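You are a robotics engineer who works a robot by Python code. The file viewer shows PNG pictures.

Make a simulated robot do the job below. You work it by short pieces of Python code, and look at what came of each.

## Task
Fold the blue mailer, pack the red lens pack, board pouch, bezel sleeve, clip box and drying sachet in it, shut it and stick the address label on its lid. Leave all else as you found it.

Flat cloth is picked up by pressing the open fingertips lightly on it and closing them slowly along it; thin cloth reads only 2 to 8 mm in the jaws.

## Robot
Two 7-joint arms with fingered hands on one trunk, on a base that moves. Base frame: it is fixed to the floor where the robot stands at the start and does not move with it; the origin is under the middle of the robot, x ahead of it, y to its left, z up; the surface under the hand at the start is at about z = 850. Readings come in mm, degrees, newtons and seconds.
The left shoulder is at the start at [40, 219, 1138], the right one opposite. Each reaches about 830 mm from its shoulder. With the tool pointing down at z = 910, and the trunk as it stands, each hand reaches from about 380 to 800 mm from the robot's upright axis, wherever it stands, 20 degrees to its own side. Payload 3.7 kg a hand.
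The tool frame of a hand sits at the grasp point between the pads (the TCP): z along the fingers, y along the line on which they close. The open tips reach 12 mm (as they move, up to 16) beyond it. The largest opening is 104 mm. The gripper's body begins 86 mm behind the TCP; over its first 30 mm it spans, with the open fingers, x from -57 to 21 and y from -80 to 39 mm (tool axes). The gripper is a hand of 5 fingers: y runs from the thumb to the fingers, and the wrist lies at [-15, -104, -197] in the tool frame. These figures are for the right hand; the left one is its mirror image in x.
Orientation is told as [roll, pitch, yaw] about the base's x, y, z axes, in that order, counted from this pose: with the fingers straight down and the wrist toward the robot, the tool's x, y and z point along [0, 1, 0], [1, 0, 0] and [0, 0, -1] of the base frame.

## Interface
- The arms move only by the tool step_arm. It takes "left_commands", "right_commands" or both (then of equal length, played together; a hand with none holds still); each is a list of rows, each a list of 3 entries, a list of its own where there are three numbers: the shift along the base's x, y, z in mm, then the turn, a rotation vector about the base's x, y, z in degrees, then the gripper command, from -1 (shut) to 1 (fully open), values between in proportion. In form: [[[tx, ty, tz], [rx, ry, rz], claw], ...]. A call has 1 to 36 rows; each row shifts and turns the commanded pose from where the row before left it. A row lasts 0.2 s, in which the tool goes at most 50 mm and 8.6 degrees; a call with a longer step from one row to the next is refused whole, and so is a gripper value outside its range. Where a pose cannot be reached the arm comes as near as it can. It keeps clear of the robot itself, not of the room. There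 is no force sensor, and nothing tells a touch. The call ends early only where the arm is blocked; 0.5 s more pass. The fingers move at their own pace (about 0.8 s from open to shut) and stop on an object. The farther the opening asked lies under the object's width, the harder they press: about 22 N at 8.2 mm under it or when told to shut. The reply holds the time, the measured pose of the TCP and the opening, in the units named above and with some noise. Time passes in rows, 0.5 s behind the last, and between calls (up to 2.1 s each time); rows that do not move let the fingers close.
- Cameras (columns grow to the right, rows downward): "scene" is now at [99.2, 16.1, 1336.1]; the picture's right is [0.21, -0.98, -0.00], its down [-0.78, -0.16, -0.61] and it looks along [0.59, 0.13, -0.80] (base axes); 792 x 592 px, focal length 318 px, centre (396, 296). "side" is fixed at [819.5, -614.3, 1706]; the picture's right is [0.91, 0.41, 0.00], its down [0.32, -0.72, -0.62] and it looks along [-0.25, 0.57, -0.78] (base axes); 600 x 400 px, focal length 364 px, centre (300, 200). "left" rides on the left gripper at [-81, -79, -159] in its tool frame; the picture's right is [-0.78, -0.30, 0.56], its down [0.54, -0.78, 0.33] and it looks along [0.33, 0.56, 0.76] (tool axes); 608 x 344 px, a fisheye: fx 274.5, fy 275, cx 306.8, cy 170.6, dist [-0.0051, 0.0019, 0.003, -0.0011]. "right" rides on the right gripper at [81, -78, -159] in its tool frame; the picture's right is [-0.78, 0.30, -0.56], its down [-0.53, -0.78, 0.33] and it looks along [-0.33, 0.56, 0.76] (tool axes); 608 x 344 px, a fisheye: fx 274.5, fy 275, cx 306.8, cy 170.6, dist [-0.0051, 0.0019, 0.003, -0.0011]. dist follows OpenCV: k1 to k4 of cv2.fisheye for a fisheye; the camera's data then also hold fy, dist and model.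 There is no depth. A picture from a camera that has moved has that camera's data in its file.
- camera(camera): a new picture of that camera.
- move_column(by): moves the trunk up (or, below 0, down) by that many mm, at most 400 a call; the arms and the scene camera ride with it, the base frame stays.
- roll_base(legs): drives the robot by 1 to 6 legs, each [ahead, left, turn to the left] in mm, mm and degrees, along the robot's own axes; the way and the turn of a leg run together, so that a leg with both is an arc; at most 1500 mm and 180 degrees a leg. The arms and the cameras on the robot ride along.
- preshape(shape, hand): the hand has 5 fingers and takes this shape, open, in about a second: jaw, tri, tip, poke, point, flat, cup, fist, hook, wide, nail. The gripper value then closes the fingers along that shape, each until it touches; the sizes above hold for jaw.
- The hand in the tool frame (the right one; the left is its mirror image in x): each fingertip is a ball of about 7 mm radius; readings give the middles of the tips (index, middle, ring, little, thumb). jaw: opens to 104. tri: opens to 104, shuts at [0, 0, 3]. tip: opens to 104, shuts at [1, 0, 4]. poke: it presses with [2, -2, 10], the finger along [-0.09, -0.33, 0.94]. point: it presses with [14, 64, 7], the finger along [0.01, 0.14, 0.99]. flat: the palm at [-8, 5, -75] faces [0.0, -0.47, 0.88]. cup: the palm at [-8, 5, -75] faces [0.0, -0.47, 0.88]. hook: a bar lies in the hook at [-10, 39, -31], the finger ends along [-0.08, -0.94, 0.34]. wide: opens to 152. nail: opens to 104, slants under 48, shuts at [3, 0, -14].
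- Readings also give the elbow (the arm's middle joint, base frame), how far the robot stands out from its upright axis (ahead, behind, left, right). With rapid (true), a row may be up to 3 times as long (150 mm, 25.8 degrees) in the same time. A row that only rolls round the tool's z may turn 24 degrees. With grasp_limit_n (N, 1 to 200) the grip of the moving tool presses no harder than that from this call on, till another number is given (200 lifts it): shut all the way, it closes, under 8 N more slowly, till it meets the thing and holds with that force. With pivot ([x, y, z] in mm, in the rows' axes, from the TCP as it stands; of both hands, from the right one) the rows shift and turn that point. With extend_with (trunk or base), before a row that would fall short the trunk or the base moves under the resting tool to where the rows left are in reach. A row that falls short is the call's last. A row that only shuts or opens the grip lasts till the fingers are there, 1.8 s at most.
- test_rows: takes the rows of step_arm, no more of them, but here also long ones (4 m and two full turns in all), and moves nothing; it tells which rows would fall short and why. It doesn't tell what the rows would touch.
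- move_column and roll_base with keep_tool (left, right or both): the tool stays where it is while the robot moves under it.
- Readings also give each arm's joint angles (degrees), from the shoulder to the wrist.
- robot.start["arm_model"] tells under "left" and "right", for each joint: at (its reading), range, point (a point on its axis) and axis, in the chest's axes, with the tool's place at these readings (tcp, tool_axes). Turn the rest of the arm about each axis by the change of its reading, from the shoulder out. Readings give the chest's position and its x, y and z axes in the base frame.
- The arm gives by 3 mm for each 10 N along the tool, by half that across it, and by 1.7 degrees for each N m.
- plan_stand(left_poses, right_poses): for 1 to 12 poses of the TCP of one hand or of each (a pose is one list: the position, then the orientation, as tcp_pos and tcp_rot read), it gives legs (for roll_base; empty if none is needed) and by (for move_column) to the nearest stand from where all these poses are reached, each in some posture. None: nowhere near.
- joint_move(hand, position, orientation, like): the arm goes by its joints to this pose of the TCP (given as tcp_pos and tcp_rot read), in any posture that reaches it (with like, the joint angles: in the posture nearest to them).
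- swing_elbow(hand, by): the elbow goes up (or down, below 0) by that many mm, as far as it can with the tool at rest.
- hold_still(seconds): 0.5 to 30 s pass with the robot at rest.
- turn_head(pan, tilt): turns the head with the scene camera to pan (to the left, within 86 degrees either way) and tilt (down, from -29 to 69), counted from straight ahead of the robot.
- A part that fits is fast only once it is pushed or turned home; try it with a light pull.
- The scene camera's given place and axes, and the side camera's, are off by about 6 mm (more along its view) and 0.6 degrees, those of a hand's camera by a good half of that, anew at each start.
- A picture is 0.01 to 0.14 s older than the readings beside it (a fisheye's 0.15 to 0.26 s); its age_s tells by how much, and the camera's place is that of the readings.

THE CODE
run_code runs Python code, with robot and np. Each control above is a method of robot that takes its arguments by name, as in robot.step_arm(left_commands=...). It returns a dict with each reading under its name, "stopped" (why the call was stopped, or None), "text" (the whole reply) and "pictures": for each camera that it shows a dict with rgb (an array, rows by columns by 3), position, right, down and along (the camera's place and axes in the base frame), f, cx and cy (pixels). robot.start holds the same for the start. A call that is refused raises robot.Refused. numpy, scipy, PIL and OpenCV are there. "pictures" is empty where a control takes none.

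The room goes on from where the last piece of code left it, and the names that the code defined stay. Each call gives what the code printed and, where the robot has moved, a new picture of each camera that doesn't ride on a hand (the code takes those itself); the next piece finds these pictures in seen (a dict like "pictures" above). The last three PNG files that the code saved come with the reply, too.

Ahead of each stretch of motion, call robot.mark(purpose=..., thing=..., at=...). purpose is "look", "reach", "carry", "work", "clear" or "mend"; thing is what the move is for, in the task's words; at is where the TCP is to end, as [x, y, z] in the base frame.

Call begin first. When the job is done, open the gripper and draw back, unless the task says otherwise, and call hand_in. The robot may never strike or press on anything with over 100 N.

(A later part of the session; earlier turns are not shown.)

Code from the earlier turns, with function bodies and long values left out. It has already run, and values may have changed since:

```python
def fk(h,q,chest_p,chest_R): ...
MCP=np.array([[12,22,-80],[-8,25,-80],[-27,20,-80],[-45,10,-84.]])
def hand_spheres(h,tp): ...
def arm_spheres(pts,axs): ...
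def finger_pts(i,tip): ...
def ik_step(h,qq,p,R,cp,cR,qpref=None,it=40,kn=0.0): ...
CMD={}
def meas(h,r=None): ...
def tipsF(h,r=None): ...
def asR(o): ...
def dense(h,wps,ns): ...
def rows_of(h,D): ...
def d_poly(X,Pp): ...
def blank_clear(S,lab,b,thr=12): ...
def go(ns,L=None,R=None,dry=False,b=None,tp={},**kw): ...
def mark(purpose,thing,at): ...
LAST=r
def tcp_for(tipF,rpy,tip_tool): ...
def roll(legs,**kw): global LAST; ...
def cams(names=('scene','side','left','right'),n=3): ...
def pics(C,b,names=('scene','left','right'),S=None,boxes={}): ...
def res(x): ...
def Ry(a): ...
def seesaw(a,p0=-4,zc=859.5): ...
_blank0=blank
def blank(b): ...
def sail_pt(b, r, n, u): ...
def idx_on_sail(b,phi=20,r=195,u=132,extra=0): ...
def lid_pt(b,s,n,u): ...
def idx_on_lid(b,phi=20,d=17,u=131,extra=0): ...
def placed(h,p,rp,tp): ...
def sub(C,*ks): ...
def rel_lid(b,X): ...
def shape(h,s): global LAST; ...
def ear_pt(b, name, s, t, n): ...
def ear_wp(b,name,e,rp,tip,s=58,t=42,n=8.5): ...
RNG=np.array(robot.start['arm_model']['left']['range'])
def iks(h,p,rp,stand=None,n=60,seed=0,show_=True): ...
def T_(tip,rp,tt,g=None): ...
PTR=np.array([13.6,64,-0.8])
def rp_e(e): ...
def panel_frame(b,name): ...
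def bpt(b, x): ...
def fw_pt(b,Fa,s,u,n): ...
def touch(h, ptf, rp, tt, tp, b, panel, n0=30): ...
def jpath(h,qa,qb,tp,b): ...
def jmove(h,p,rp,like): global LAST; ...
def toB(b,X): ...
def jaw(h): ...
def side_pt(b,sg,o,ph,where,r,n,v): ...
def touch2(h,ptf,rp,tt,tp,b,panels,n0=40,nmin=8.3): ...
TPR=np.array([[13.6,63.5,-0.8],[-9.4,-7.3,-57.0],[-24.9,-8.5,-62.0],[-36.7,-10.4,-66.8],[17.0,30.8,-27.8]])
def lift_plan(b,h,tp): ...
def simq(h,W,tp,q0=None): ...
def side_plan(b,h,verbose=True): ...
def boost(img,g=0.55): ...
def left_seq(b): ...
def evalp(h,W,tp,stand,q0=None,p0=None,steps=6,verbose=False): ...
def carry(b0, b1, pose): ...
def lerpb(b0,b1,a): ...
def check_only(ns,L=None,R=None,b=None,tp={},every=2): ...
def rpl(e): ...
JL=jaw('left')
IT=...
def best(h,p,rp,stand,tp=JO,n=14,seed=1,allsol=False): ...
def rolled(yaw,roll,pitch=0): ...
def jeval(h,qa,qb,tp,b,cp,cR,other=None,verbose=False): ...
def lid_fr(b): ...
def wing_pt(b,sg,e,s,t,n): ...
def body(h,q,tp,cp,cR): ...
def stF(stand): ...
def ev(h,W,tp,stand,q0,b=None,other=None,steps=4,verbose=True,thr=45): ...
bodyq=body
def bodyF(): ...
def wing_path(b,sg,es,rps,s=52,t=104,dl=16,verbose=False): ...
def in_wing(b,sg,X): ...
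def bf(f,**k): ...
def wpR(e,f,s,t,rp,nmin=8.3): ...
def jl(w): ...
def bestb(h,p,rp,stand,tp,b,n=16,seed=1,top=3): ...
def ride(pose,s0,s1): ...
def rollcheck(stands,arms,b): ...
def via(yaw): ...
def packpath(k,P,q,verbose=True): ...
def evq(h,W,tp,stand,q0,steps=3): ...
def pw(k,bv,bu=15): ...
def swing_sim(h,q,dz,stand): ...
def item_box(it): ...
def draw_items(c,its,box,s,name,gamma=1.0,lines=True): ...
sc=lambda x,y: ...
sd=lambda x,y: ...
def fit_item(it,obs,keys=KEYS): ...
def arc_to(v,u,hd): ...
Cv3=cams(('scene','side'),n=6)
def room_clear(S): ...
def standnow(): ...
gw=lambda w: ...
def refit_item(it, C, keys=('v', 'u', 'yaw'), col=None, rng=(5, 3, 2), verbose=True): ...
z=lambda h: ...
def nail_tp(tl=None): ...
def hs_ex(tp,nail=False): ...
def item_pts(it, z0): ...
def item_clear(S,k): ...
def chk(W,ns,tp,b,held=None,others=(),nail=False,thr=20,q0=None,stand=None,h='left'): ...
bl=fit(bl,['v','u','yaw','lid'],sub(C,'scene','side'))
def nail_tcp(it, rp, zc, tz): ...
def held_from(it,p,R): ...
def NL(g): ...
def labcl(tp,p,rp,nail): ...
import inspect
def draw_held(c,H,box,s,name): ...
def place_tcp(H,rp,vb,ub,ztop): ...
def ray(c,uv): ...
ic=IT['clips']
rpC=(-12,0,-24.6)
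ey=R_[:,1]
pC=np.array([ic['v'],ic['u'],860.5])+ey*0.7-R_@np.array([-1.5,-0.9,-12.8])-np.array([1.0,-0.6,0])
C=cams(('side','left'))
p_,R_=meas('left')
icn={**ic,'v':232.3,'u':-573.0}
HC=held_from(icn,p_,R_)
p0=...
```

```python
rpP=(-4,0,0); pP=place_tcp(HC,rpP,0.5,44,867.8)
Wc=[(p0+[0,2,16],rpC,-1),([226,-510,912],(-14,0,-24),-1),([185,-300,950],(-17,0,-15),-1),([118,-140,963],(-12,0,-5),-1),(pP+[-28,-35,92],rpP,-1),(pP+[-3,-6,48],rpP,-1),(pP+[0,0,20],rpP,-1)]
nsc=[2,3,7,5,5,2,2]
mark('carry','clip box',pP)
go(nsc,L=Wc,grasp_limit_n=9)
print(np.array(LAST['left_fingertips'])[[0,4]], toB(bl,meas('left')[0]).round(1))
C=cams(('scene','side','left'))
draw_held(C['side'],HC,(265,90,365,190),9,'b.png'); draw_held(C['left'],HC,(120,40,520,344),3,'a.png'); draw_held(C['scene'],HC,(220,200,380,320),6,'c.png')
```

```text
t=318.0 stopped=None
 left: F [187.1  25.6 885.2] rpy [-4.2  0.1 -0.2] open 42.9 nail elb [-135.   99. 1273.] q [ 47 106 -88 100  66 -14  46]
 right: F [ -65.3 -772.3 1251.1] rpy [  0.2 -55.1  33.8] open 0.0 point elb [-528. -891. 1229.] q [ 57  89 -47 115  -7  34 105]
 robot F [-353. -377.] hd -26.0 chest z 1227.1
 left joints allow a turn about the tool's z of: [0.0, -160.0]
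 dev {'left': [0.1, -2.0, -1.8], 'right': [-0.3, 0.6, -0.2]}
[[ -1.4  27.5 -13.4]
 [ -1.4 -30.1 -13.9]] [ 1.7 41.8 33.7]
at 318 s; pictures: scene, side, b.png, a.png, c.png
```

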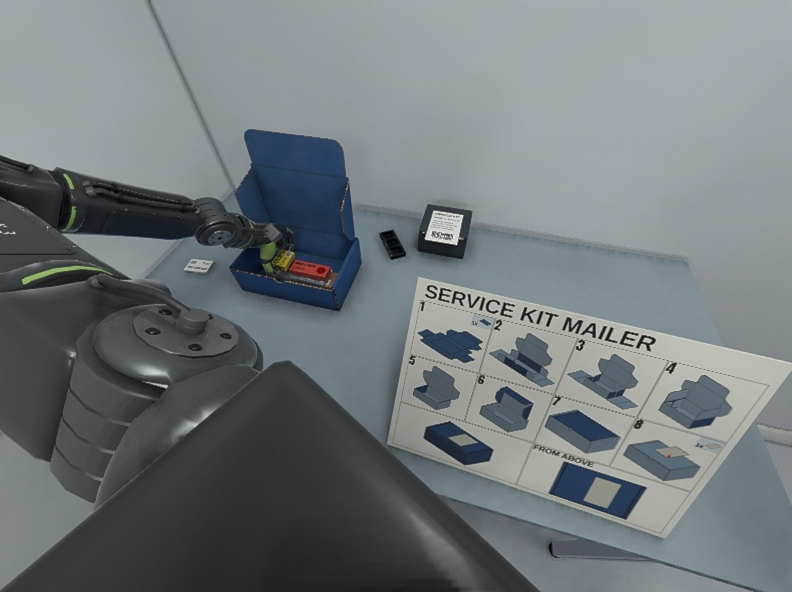

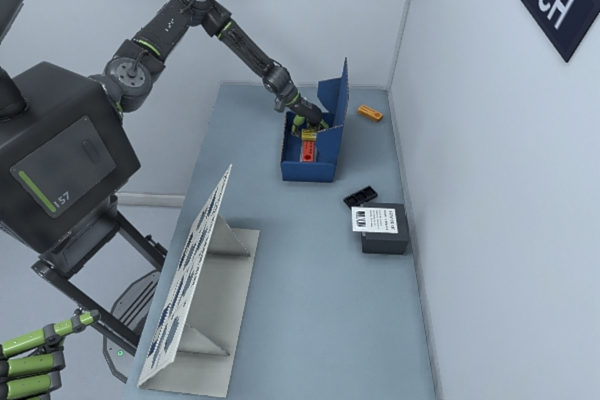

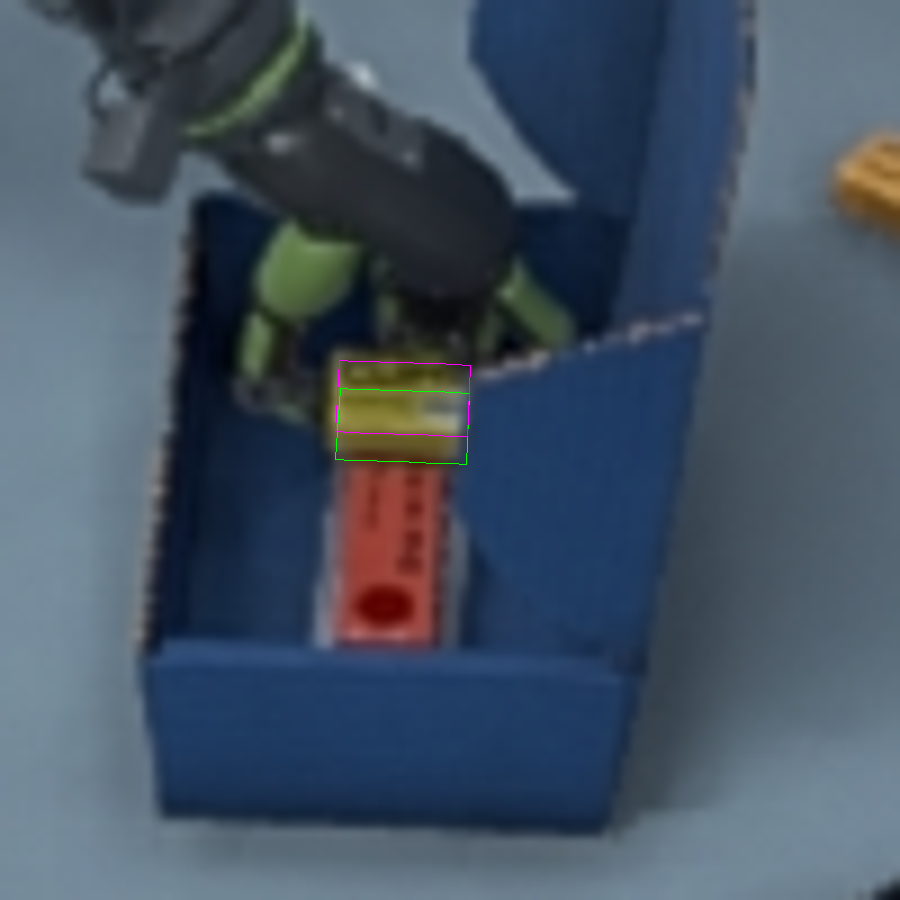

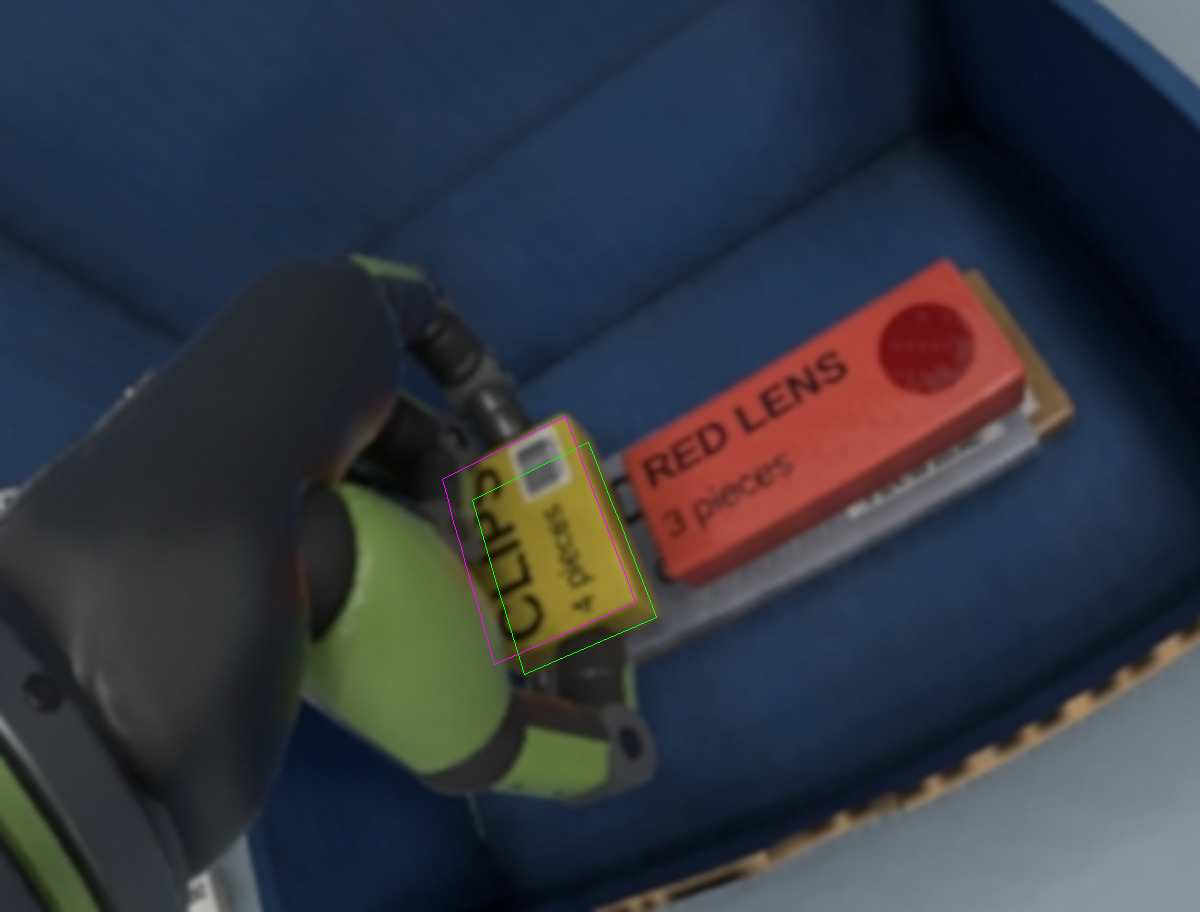

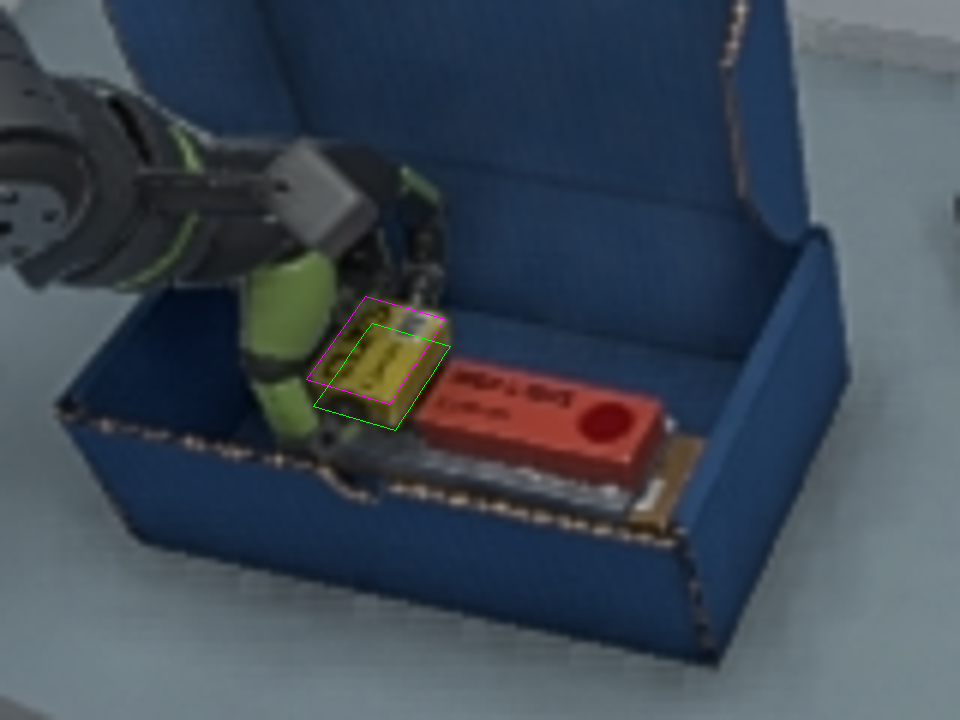

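```python
pD=pP+[0,1.5,0]; pD[2]=864.8
mark('carry','clip box',pD)
go([3,1],L=[(pD,rpP,-1),(pD,rpP,-1)],quiet=True)
pU=pD+[-1,-4,30]
mark('clear','clip box',pU)
go([1,2,2],L=[(pD+[0,0,2],rpP,gw(54)),(pD+[0,0,8],rpP,gw(57)),(pU,rpP,gw(57))],grasp_limit_n=200)
C=cams(('scene','side','left'))
IT['clips']={**ic,'v':185.8,'u':27.5,'yaw':90,'z':867.5}
draw_items(C['left'],[IT['clips'],IT['lens']],(120,40,520,344),3,'a.png'); draw_items(C['scene'],[IT['clips'],IT['lens']],(220,200,380,320),6,'b.png')
```

```text
dev {'left': [1.0, -1.0, 1.1], 'right': [-0.7, 0.3, -0.1]}
t=320.6 stopped=None
 left: F [185.6  23.3 895. ] rpy [-4.1  0.1 -0.1] open 56.1 nail elb [-140.  103. 1282.] q [ 46 107 -87 101  66 -15  46]
 right: F [ -65.4 -772.4 1251.2] rpy [  0.1 -54.9  33.8] open 0.0 point elb [-528. -891. 1229.] q [ 57  89 -47 115  -7  34 105]
 robot F [-353. -377.] hd -26.0 chest z 1227.1
 left joints allow a turn about the tool's z of: [0.0, -160.0]
 dev {'left': [-0.3, -1.8, 0.2], 'right': [-0.4, 0.6, -0.1]}
at 321 s; pictures: scene, side, a.png, b.png
```

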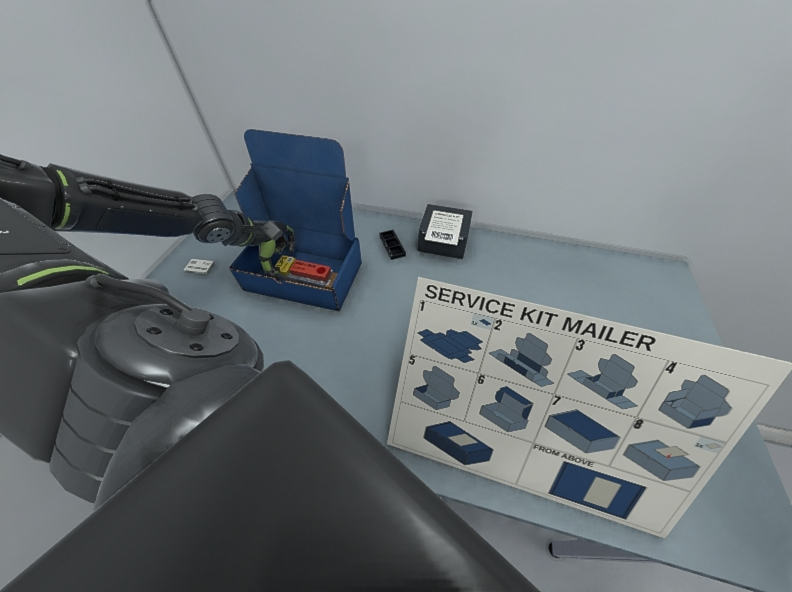

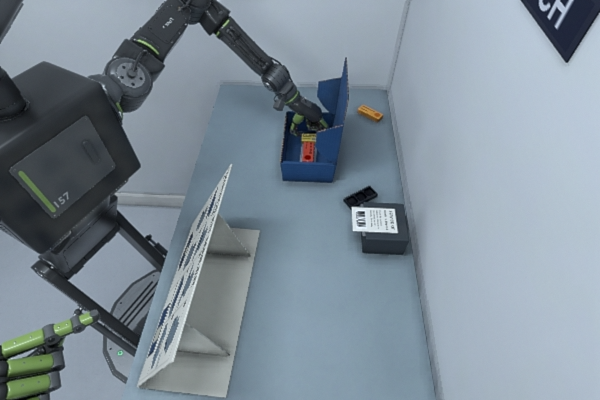

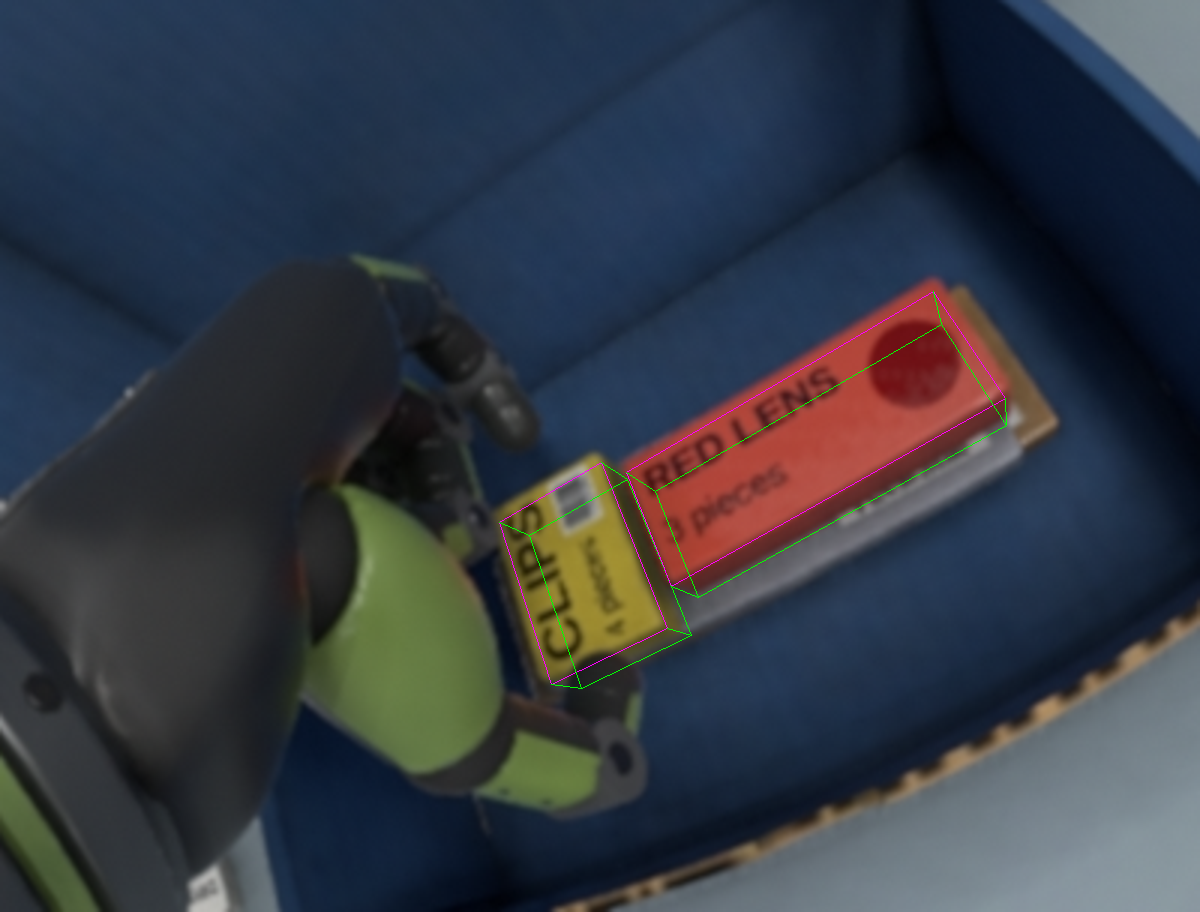

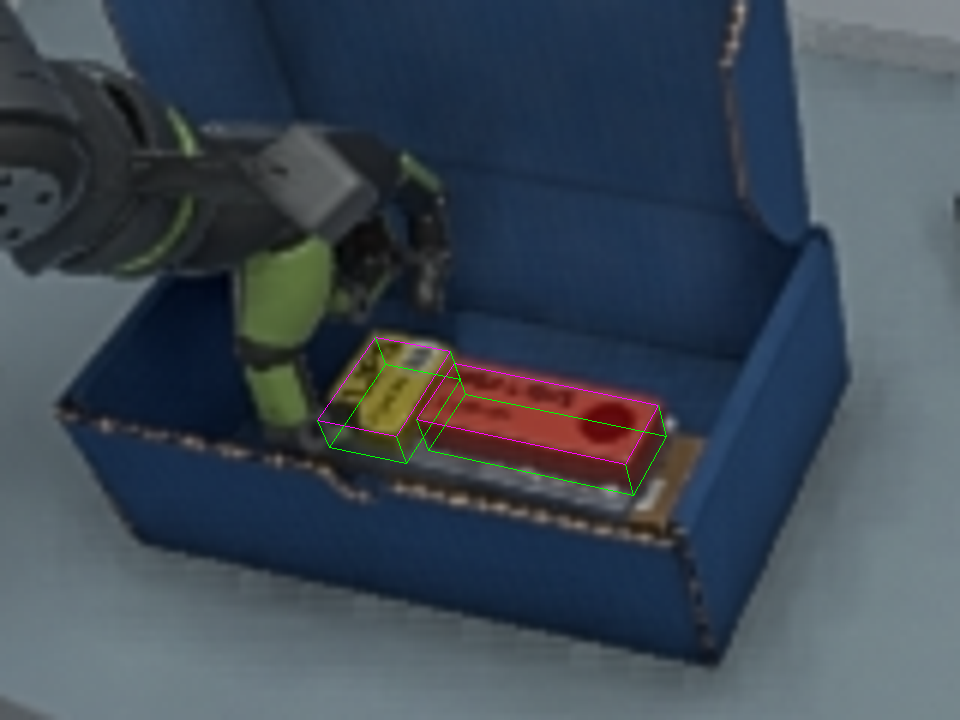

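```python
C=cams(('scene','side'),n=5)
isx=IT['sachet']
i2=refit_item(isx,C,keys=('v','u','yaw','L','W'),rng=(5,3,2))
i3=refit_item({**i2,'H':6},{'scene':C['scene'],'side':C['side']},keys=('v','u','yaw','L','W','H'),rng=(3,2))
draw_items(C['scene'],[i2],(170,245,230,290),16,'a.png'); draw_items(C['side'],[i2],(280,85,325,120),20,'b.png')
draw_items(C['scene'],[i2],(170,245,230,290),16,'c.png',lines=False)
```

```text
{'v': 150.3, 'u': 252.8, 'yaw': 4.9, 'L': 52.4, 'W': 34.9, 'H': 9} [40] 0.18
{'v': 428.8, 'u': 911.6, 'yaw': -129.7, 'L': 108.7, 'W': -62.7, 'H': -1139.0} [5] 0.19
at 321 s; pictures: a.png, b.png, c.png
```

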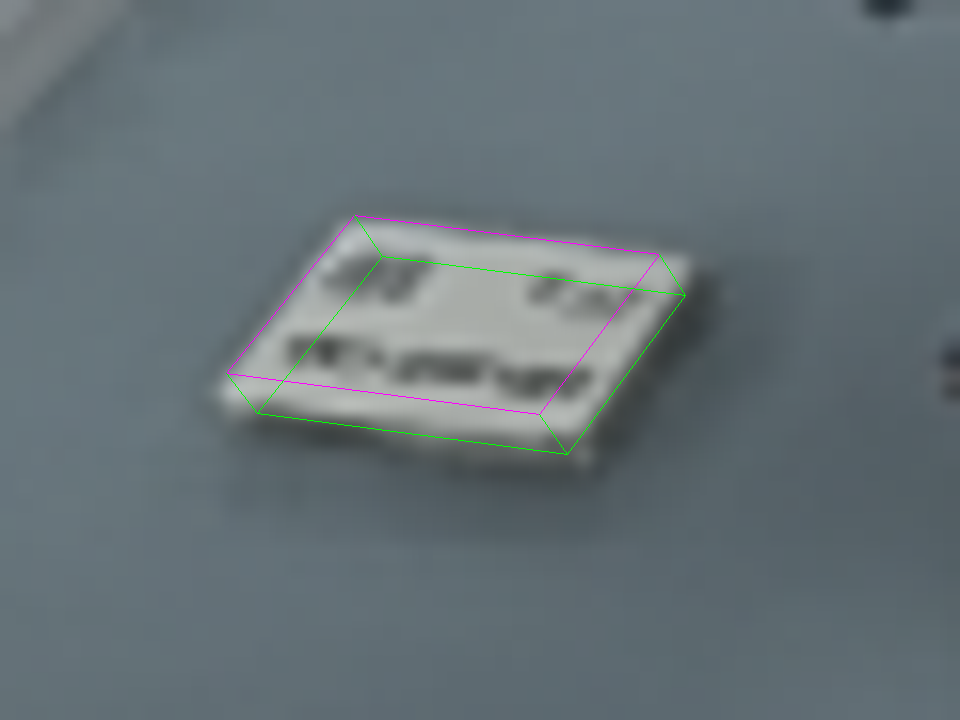

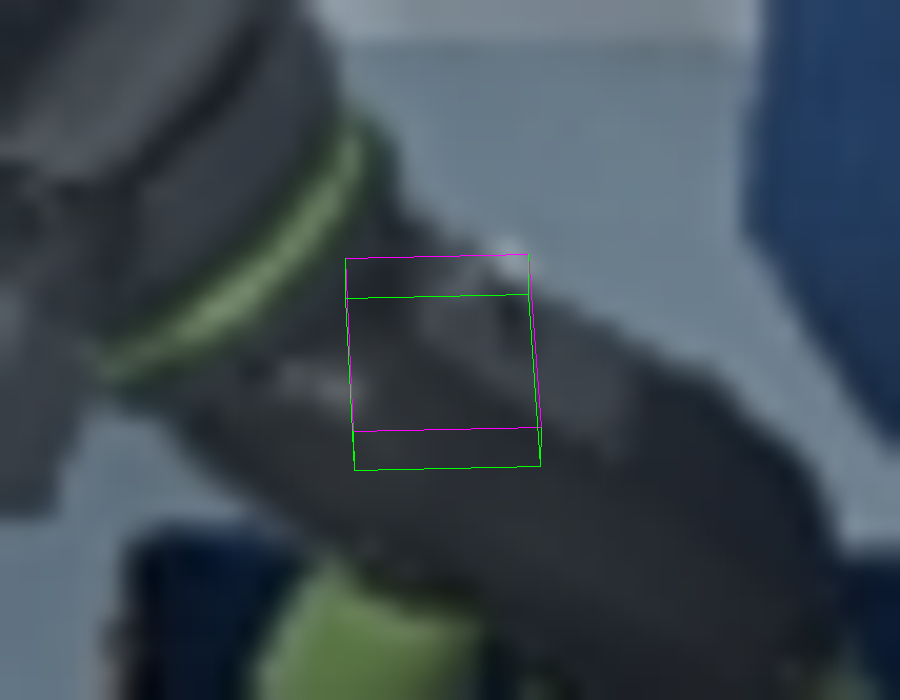

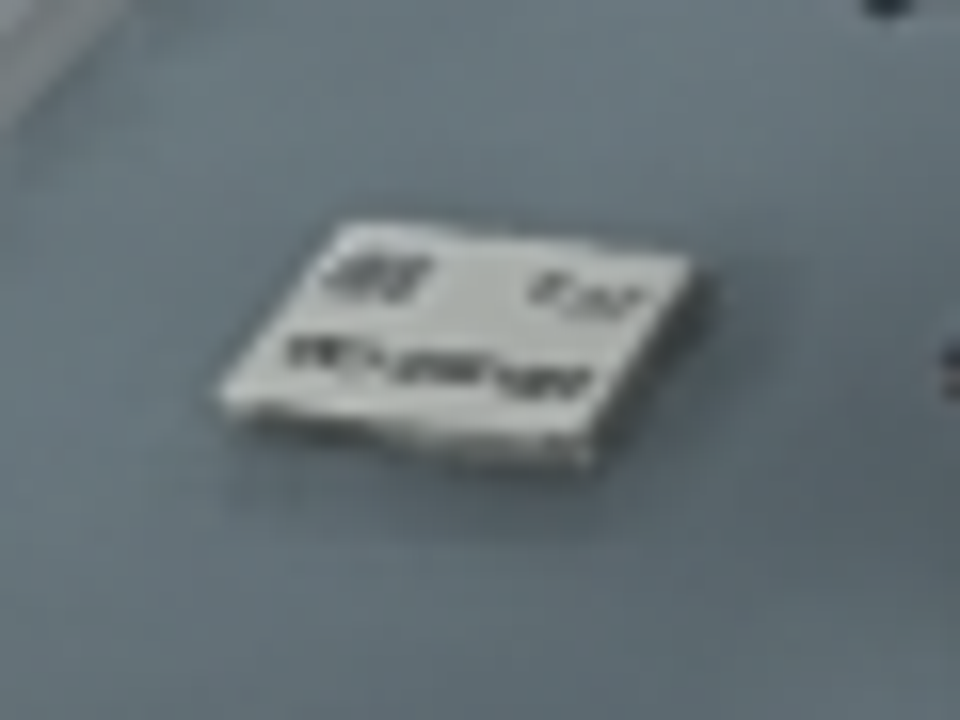

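```python
cs=C['scene']; f=lambda x,y:np.array([170+x/16,245+y/16])
obs=[(cs,f(343,221),'t'),(cs,f(696,257),'t'),(cs,f(582,432),'t'),(cs,f(213,396),'t'),(cs,f(600,465),'b')]
i4,e=fit_item({**i2,'L':60,'W':38,'H':7},obs); print(i4,e)
for H in (5,6,7,8): print(fit_item({**i4,'H':H},obs[:4],keys=('v','u','yaw','L','W')))
draw_items(Cv3['side'],[i4],(280,85,325,120),20,'b.png'); draw_items(cs,[i4],(170,245,230,290),16,'a.png')
print(Cv3.keys())
```

```text
{'v': 149.7, 'u': 250.9, 'yaw': 7.3, 'L': 59.7, 'W': 37.9, 'H': 7.4} 0.1
({'v': 151.5, 'u': 253.5, 'yaw': 7.4, 'L': 60.0, 'W': 38.0, 'H': 5}, 0.1)
({'v': 150.8, 'u': 252.4, 'yaw': 7.4, 'L': 59.9, 'W': 37.9, 'H': 6}, 0.1)
({'v': 150.1, 'u': 251.3, 'yaw': 7.4, 'L': 59.8, 'W': 37.9, 'H': 7}, 0.1)
({'v': 149.3, 'u': 250.2, 'yaw': 7.4, 'L': 59.7, 'W': 37.8, 'H': 8}, 0.1)
dict_keys(['scene', 'side'])
at 321 s; pictures: b.png, a.png
```

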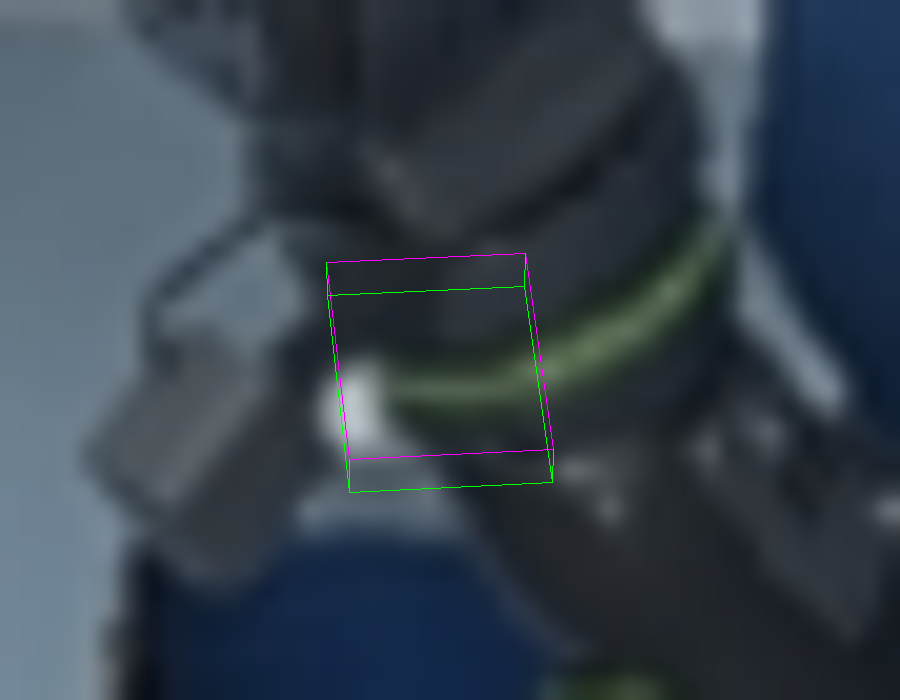

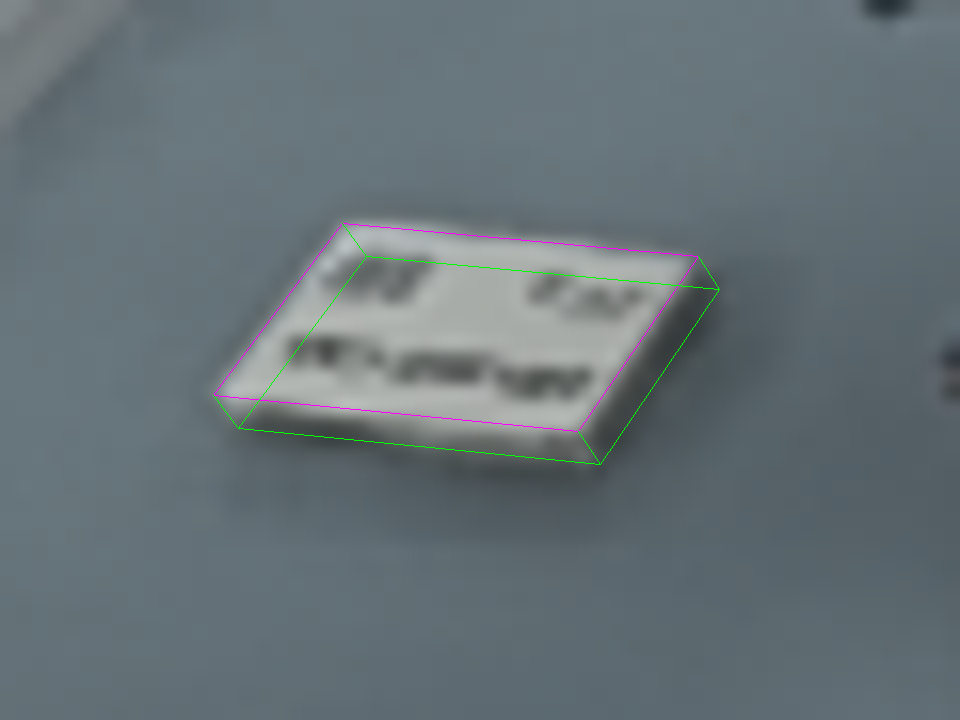

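```python
IT['sachet']=i4
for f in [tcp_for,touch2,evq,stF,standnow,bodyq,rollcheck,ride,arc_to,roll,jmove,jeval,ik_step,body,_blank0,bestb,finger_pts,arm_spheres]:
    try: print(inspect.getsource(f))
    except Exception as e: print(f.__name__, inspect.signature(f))
print(JL); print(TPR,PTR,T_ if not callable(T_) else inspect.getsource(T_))
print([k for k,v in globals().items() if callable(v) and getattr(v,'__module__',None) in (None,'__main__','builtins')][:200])
```

```text
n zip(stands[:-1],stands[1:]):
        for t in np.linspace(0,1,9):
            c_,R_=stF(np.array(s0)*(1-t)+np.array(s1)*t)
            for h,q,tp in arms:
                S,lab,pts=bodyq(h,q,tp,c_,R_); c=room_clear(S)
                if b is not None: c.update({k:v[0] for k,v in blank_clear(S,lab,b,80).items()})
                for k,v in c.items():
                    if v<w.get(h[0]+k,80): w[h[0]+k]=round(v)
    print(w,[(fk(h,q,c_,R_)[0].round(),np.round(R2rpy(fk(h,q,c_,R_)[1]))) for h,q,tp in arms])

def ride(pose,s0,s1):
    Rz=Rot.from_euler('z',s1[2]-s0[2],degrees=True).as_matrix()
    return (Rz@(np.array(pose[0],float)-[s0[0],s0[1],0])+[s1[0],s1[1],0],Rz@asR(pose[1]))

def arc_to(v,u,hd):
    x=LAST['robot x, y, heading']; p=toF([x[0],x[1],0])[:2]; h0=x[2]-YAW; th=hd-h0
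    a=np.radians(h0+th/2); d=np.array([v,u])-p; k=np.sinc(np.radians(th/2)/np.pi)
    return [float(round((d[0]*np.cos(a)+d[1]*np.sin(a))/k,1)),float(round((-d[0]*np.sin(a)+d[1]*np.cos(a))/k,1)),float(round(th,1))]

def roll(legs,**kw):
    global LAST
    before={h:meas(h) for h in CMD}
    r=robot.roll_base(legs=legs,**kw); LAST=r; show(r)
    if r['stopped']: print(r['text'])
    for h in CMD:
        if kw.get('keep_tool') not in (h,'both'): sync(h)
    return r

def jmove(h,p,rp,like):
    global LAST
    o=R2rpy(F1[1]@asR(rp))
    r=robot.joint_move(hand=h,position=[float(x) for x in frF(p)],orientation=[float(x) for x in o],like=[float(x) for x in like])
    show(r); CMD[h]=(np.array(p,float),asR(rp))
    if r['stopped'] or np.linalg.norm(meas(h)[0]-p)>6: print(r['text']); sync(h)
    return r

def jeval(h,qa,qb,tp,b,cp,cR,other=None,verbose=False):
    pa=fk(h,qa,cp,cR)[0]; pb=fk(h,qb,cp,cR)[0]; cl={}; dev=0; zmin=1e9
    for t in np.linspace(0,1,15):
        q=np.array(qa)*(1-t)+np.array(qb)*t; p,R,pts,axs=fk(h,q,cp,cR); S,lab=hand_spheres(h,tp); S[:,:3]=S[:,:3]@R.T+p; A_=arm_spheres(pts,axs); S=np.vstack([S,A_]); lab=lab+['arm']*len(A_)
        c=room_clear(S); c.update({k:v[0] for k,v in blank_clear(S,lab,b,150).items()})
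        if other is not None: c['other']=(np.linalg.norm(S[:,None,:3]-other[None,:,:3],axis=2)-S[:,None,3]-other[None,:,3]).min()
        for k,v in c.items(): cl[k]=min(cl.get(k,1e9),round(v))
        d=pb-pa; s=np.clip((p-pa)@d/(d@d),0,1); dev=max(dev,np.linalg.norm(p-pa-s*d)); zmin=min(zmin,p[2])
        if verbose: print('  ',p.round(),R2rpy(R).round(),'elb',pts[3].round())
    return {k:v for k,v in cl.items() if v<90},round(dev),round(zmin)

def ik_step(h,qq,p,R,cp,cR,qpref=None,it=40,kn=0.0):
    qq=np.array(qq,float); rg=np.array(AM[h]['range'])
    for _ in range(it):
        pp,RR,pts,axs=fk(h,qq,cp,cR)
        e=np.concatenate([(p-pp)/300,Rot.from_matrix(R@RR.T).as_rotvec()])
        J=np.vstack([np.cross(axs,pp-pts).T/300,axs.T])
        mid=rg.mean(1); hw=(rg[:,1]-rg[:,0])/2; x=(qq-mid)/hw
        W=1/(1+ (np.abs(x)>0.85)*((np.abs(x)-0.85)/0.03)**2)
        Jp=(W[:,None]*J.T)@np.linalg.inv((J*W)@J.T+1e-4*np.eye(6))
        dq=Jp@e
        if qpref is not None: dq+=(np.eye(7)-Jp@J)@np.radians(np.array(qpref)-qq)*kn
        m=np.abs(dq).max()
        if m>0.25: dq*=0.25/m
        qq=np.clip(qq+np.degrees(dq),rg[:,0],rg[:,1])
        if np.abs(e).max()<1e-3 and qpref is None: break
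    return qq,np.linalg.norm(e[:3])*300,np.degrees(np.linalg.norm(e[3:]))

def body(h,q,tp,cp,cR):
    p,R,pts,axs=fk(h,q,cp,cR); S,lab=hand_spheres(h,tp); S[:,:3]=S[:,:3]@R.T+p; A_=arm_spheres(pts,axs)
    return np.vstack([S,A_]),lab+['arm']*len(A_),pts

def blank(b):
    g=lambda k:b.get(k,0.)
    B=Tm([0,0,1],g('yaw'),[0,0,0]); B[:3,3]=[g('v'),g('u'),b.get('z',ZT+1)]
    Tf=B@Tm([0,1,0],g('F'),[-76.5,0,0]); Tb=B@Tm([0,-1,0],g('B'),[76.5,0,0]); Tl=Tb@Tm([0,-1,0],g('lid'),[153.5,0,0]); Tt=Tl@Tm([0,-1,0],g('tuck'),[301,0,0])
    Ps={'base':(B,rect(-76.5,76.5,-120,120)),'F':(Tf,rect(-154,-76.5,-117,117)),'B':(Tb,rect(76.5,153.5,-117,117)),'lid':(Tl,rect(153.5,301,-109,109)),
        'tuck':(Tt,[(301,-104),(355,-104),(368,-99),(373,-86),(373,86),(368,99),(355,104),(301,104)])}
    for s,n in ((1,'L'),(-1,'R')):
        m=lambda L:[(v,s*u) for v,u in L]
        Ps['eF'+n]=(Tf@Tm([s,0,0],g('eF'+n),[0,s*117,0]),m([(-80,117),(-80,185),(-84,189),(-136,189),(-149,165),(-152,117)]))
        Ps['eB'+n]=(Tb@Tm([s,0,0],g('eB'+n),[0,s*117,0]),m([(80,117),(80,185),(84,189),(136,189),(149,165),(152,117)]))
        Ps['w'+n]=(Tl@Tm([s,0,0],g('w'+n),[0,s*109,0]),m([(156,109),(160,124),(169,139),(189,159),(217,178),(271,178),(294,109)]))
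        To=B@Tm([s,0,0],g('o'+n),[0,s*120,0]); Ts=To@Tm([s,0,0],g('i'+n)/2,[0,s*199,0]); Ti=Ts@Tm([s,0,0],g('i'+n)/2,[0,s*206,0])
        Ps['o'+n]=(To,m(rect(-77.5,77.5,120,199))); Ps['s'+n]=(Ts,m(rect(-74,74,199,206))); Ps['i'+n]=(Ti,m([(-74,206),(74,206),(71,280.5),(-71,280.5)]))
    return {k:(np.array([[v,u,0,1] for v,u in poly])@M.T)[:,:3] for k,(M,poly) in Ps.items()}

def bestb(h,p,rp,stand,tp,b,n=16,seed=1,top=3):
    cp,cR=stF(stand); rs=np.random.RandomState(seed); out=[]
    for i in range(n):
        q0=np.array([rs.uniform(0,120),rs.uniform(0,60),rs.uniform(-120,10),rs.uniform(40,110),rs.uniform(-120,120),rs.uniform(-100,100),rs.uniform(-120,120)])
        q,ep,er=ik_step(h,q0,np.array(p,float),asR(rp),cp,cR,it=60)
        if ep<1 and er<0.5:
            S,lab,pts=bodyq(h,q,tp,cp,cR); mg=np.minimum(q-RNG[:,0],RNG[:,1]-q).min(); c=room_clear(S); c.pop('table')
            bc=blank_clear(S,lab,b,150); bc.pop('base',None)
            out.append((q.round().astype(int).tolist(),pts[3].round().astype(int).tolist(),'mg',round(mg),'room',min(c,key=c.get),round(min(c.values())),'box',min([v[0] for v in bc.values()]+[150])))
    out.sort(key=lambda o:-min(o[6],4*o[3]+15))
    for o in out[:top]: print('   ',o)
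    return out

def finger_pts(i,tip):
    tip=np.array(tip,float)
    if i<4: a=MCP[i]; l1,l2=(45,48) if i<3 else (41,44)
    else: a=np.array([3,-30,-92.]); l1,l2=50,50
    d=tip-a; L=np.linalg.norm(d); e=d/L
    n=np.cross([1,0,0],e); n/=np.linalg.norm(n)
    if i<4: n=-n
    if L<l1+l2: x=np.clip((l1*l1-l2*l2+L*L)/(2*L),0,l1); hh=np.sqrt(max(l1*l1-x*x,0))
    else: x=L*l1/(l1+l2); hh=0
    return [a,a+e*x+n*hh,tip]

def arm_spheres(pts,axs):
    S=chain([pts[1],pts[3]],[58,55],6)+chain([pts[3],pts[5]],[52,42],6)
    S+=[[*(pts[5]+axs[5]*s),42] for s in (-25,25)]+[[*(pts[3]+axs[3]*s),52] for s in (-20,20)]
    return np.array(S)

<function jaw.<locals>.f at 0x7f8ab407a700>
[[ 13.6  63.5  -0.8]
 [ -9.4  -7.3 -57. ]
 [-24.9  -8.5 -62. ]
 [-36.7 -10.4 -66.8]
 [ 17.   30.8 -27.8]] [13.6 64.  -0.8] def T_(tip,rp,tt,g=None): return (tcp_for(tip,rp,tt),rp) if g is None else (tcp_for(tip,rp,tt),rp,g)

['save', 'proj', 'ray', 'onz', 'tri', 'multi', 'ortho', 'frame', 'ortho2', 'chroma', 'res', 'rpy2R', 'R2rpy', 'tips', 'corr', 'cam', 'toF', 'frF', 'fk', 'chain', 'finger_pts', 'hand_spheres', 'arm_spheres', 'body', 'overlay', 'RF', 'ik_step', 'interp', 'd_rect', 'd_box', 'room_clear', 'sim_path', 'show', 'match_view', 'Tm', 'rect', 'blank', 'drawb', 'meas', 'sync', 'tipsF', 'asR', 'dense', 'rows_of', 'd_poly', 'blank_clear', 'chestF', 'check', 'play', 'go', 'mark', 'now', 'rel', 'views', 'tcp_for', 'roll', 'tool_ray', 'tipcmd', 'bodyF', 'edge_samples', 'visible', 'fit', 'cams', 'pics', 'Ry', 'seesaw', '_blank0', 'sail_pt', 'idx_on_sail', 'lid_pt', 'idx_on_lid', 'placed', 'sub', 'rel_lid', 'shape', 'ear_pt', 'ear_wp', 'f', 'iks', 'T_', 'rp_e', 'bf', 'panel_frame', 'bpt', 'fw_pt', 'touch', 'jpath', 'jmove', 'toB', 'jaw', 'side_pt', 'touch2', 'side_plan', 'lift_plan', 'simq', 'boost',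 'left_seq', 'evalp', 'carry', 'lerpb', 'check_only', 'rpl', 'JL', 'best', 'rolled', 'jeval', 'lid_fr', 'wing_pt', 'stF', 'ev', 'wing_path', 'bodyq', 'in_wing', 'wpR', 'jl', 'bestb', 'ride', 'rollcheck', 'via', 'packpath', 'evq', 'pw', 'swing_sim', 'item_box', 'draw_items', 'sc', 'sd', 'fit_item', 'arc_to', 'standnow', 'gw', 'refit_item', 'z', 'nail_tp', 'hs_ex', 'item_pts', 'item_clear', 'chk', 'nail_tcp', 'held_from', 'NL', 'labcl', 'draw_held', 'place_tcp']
at 321 s; pictures: none, as the robot has not moved
```

```python
print(RNG, MCP); print(JL(0.3)); print(JL(1))
def back_pt(b,ub,z,off=8.5):   # ball centre touching the outer face of the back wall
    a=np.radians(b['B']); s=z/np.sin(a); return bpt(b,(76.5+s*np.cos(a)+off*np.sin(a),ub,z-off*np.cos(a)))
# hand-only clearance for block poses
import itertools
for ub in (-75,-45):
  for yaw in (80,90,100):
    for pit in (-25,-10,5):
      o=[]
      for rol in (0,10,20):
        rp=(rol,pit,yaw); tip=back_pt(bl,ub,50); p=tcp_for(tip,rp,PTR); S,lab=hand_spheres('right',TPR); S[:,:3]=S[:,:3]@asR(rp).T+p
        m=np.linalg.norm(S[:,:3]-tip,axis=1)>20; c=blank_clear(S[m],[l for l,k in zip(lab,m) if k],bl,60); rc=room_clear(S)
        k=min(c,key=lambda k:c[k][0]); o.append((rol,k,c[k],round(rc['label']),round(rc['table'])))
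      print(ub,yaw,pit,o)
```

```text
[[ -66.  170.]
 [ -23.  147.]
 [-147.  147.]
 [   2.  144.]
 [-164.  164.]
 [-115.  115.]
 [-172.  172.]] [[ 12.  22. -80.]
 [ -8.  25. -80.]
 [-27.  20. -80.]
 [-45.  10. -84.]]
[[ -6.     40.8     4.442]
 [ 11.     40.8     5.092]
 [ 27.65   41.8     1.092]
 [ 42.65   40.55  -15.458]
 [ -0.    -41.8     3.442]]
[[ -6.  59.   3.]
 [ 11.  59.   4.]
 [ 28.  60.   0.]
 [ 43.  57. -19.]
 [ -0. -60.   2.]]
-75 80 -25 [(0, 'lid', (-10, 'f0'), 24, 42), (10, 'B', (-8, 'f4'), 9, 42), (20, 'B', (-3, 'f4'), -2, 40)]
-75 80 -10 [(0, 'lid', (-10, 'f0'), 66, 42), (10, 'B', (-8, 'f4'), 55, 42), (20, 'B', (-4, 'f4'), 44, 42)]
-75 80 5 [(0, 'lid', (-11, 'f0'), 110, 42), (10, 'lid', (-8, 'f4'), 100, 42), (20, 'lid', (-4, 'f4'), 88, 42)]
-75 90 -25 [(0, 'B', (-5, 'f4'), 15, 42), (10, 'B', (-1, 'f4'), 9, 42), (20, 'B', (4, 'f4'), -1, 40)]
-75 90 -10 [(0, 'B', (-7, 'f4'), 63, 42), (10, 'B', (-2, 'f4'), 58, 42), (20, 'B', (3, 'f4'), 49, 42)]
-75 90 5 [(0, 'lid', (-8, 'f4'), 110, 42), (10, 'lid', (-3, 'f4'), 104, 42), (20, 'B', (2, 'f4'), 95, 42)]
-75 100 -25 [(0, 'B', (-1, 'f0'), 16, 42), (10, 'B', (4, 'f0'), 11, 42), (20, 'B', (9, 'f0'), 6, 40)]
-75 100 -10 [(0, 'B', (-2, 'f0'), 67, 42), (10, 'B', (2, 'f0'), 64, 42), (20, 'B', (7, 'f0'), 57, 42)]
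-75 100 5 [(0, 'lid', (-5, 'f0'), 111, 42), (10, 'B', (1, 'f0'), 111, 42), (20, 'B', (6, 'f0'), 104, 42)]
-45 80 -25 [(0, 'lid', (-10, 'f0'), 32, 42), (10, 'B', (-9, 'f4'), 17, 42), (20, 'B', (-3, 'f4'), 7, 40)]
-45 80 -10 [(0, 'lid', (-14, 'palm'), 81, 42), (10, 'B', (-11, 'f4'), 69, 42), (20, 'B', (-4, 'f4'), 58, 42)]
-45 80 5 [(0, 'lid', (-20, 'palm'), 128, 42), (10, 'lid', (-10, 'f4'), 119, 42), (20, 'lid', (-4, 'f4'), 108, 42)]
-45 90 -25 [(0, 'lid', (-6, 'f0'), 24, 42), (10, 'B', (-1, 'f4'), 20, 42), (20, 'B', (4, 'f4'), 11, 40)]
-45 90 -10 [(0, 'B', (-7, 'f4'), 78, 42), (10, 'B', (-2, 'f4'), 73, 42), (20, 'B', (3, 'f4'), 64, 42)]
-45 90 5 [(0, 'lid', (-9, 'palm'), 129, 42), (10, 'lid', (-3, 'f4'), 124, 42), (20, 'B', (2, 'f4'), 115, 42)]
-45 100 -25 [(0, 'B', (-1, 'f0'), 28, 42), (10, 'B', (4, 'f0'), 23, 42), (20, 'B', (9, 'f0'), 13, 40)]
-45 100 -10 [(0, 'B', (-2, 'f0'), 82, 42), (10, 'B', (2, 'f0'), 80, 42), (20, 'B', (7, 'f0'), 75, 42)]
-45 100 5 [(0, 'lid', (-5, 'f0'), 134, 42), (10, 'B', (1, 'f0'), 132, 42), (20, 'B', (6, 'f0'), 126, 42)]
at 321 s; pictures: none, as the robot has not moved
```

```python
sn=standnow(); print(sn)
CZ=1226
for stand in [(-342,-220,0,CZ),(-342,-220,15,CZ),(-342,-140,10,CZ),(-342,-300,10,CZ),(-342,-100,25,CZ)]:
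  for rp in [(25,-10,88),(30,-5,75)]:
    tip=back_pt(bl,-65,52); p=tcp_for(tip,rp,PTR); print(stand,rp)
    bestb('right',p,rp,stand,TPR,{**bl,'lid':20},n=14,top=3)
```

```text
(np.float64(-356.5868744637878), np.float64(-379.4657074976789), np.float64(-25.81072111455356), np.float64(1227.1))
(-342, -220, 0, 1226) (25, -10, 88)
(-342, -220, 0, 1226) (30, -5, 75)
(-342, -220, 15, 1226) (25, -10, 88)
(-342, -220, 15, 1226) (30, -5, 75)
(-342, -140, 10, 1226) (25, -10, 88)
(-342, -140, 10, 1226) (30, -5, 75)
(-342, -300, 10, 1226) (25, -10, 88)
(-342, -300, 10, 1226) (30, -5, 75)
(-342, -100, 25, 1226) (25, -10, 88)
(-342, -100, 25, 1226) (30, -5, 75)
    ([86, 34, -147, 35, -164, -73, -79], [97, -325, 1190], 'mg', 0, 'room', 'board', 30, 'box', -3)
    ([85, 34, -147, 35, 16, 73, 101], [97, -325, 1189], 'mg', 0, 'room', 'board', 29, 'box', -3)
    ([79, 39, -118, 35, -11, 73, 109], [90, -348, 1168], 'mg', 29, 'room', 'board', 11, 'box', -3)
at 321 s; pictures: none, as the robot has not moved
```

```python
S0,lab0=hand_spheres('right',TPR)
cp,cR=stF((-342,-200,15,CZ)); _,_,pts,_=fk('right',[57,89,-47,115,-7,34,105],cp,cR); print(pts.round(), np.linalg.norm(pts[3]-pts[1]),np.linalg.norm(pts[5]-pts[3]))
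lidsets=[{**bl,'lid':5.5},{**bl,'lid':25,'tuck':70},{**bl,'lid':50,'tuck':90},{**bl,'lid':95,'tuck':85}]
PBs=[{k:v for k,v in blank(b).items() if k in('B','lid','wR','oR','sR','tuck')} for b in lidsets]
rs=np.random.RandomState(0); cand={}
for ub,z in ((-98,58),(-85,58),(-70,58)):
    tip=back_pt(bl,ub,z); out=[]
    for i in range(2500):
        rp=(rs.uniform(-50,60),rs.uniform(-50,25),rs.uniform(20,120)); R=asR(rp); p=tip-R@PTR; S=S0.copy(); S[:,:3]=S[:,:3]@R.T+p
        w=p+R@[-15,-104,-197]
        if w[0]>340: continue
        rc=room_clear(S)
        if min(rc['label'],rc['disp'])<25 or rc['table']<20: continue
        m=np.linalg.norm(S[:,:3]-tip,axis=1)>22
        d=min((d_poly(S[m,:3],P)-S[m,3]-1).min() for k,P in PBs[0].items())
        if d<1: continue
        d=min(d,min((d_poly(S[m,:3],P)-S[m,3]-1).min() for PB in PBs[1:] for k,P in PB.items()))
        if d>=1: out.append((np.round(rp),w.round(),round(d,1)))
    out.sort(key=lambda o:o[1][0]); cand[ub]=out; print(ub,len(out))
    for o in out[:8]: print('  ',o)
```

```text
[[-267. -336. 1227.]
 [-249. -402. 1227.]
 [-223. -493. 1226.]
 [-143. -702. 1227.]
 [ -61. -656. 1244.]
 [  87. -527. 1276.]
 [ 102. -474. 1278.]] 317.8715864141671 293.54000050555163
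-98 97
   (array([58., -0., 22.]), array([ 190., -346.,  986.]), np.float64(1.1))
   (array([ 56., -13.,  28.]), array([ 200., -358.,  954.]), np.float64(1.4))
   (array([52., -3., 29.]), array([ 208., -349.,  996.]), np.float64(1.5))
   (array([53., -3., 30.]), array([ 214., -352.,  993.]), np.float64(2.2))
   (array([44., -4., 37.]), array([ 233., -346., 1018.]), np.float64(2.1))
   (array([59., 16., 27.]), array([ 235., -341., 1028.]), np.float64(1.0))
   (array([41., 19., 25.]), array([ 236., -300., 1086.]), np.float64(1.3))
   (array([56., -2., 34.]), array([ 238., -358.,  989.]), np.float64(4.8))
-85 0
-70 0
at 321 s; pictures: none, as the robot has not moved
```

```python
isx=IT['sachet']; p0=CMD['left'][0]
for rp in [(0,0,7.3),(6,0,7.3)]:
    pS=nail_tcp(isx,rp,858,-12); print(rp,pS)
    Ws=[(p0+[-6,-6,38],rpP,gw(55)),([135,25,968],(-2,0,2),gw(52)),([112,115,966],(rp[0],0,5),gw(50)),([135,215,935],rp,gw(48)),(pS+[0,0,25],rp,gw(48)),(pS,rp,gw(48))]
    nss=[2,3,3,3,3,2]
    qe=chk(Ws,nss,NL,bl,nail=True,thr=35)
    print([l for l in robot.test_rows(left_commands=rows_of('left',dense('left',Ws,nss)))['text'].split('\n') if 'fingertips at' not in l])
```

```text
(0, 0, 7.3) [149.92132957 251.53325605 846.        ]
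  [180  19 933] [-4  0  0] q [ 45 112 -81 105  73 -19  40] elb [-156  103 1300] step [21  0] {'F': (26, 'tip_j'), 'B': (27, 'pip'), 'lid': (18, 'pip'), 'wL': (18, 'palm'), 'sL': (35, 'f3'), 'iL': (35, 'f3')}
  [135  25 968] [-2  0  2] q [ 47 122 -82 116  68 -21  46] elb [-204  101 1333] step [23  1] {'wL': (23, 'f3')}
  [112 115 966] [0 0 5] q [ 43 126 -88 106 103 -11  10] elb [-215   93 1354] step [37  1] {'wL': (27, 'pip')}
  [135 215 935] [0 0 7] q [  71  118 -104   79  121  -26  -22] elb [-213  117 1264] step [40  1] {}
  [150 252 871] [0 0 7] q [  95  109 -129   59  135  -28  -42] elb [-173  114 1207] step [28  0] {'Lwall': 60, 'table': 24}
  [150 252 846] [0 0 7] q [ 103  108 -139   56  141  -26  -47] elb [-164  111 1193] step [14  0] {'table': -1}
['every row is in reach']
(6, 0, 7.3) [149.76236479 252.77417025 846.12845433]
  [180  19 933] [-4  0  0] q [ 45 112 -81 105  73 -19  40] elb [-156  103 1300] step [21  0] {'F': (26, 'tip_j'), 'B': (27, 'pip'), 'lid': (18, 'pip'), 'wL': (18, 'palm'), 'sL': (35, 'f3'), 'iL': (35, 'f3')}
  [135  25 968] [-2  0  2] q [ 47 122 -82 116  68 -21  46] elb [-204  101 1333] step [23  1] {'wL': (23, 'f3')}
  [112 115 966] [6 0 5] q [ 43 126 -87 109  69 -15  41] elb [-216   93 1353] step [37  3] {'wL': (28, 'pip')}
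  [135 215 935] [6 0 7] q [ 58 117 -99  84 113 -18 -11] elb [-200  112 1292] step [40  1] {}
  [150 253 871] [6 0 7] q [  83  108 -123   65  129  -20  -34] elb [-169  114 1227] step [29  0] {'table': 24}
  [150 253 846] [6 0 7] q [  91  106 -133   62  134  -18  -39] elb [-161  112 1211] step [14  0] {'table': -1}
['every row is in reach']
at 321 s; pictures: scene, side
```

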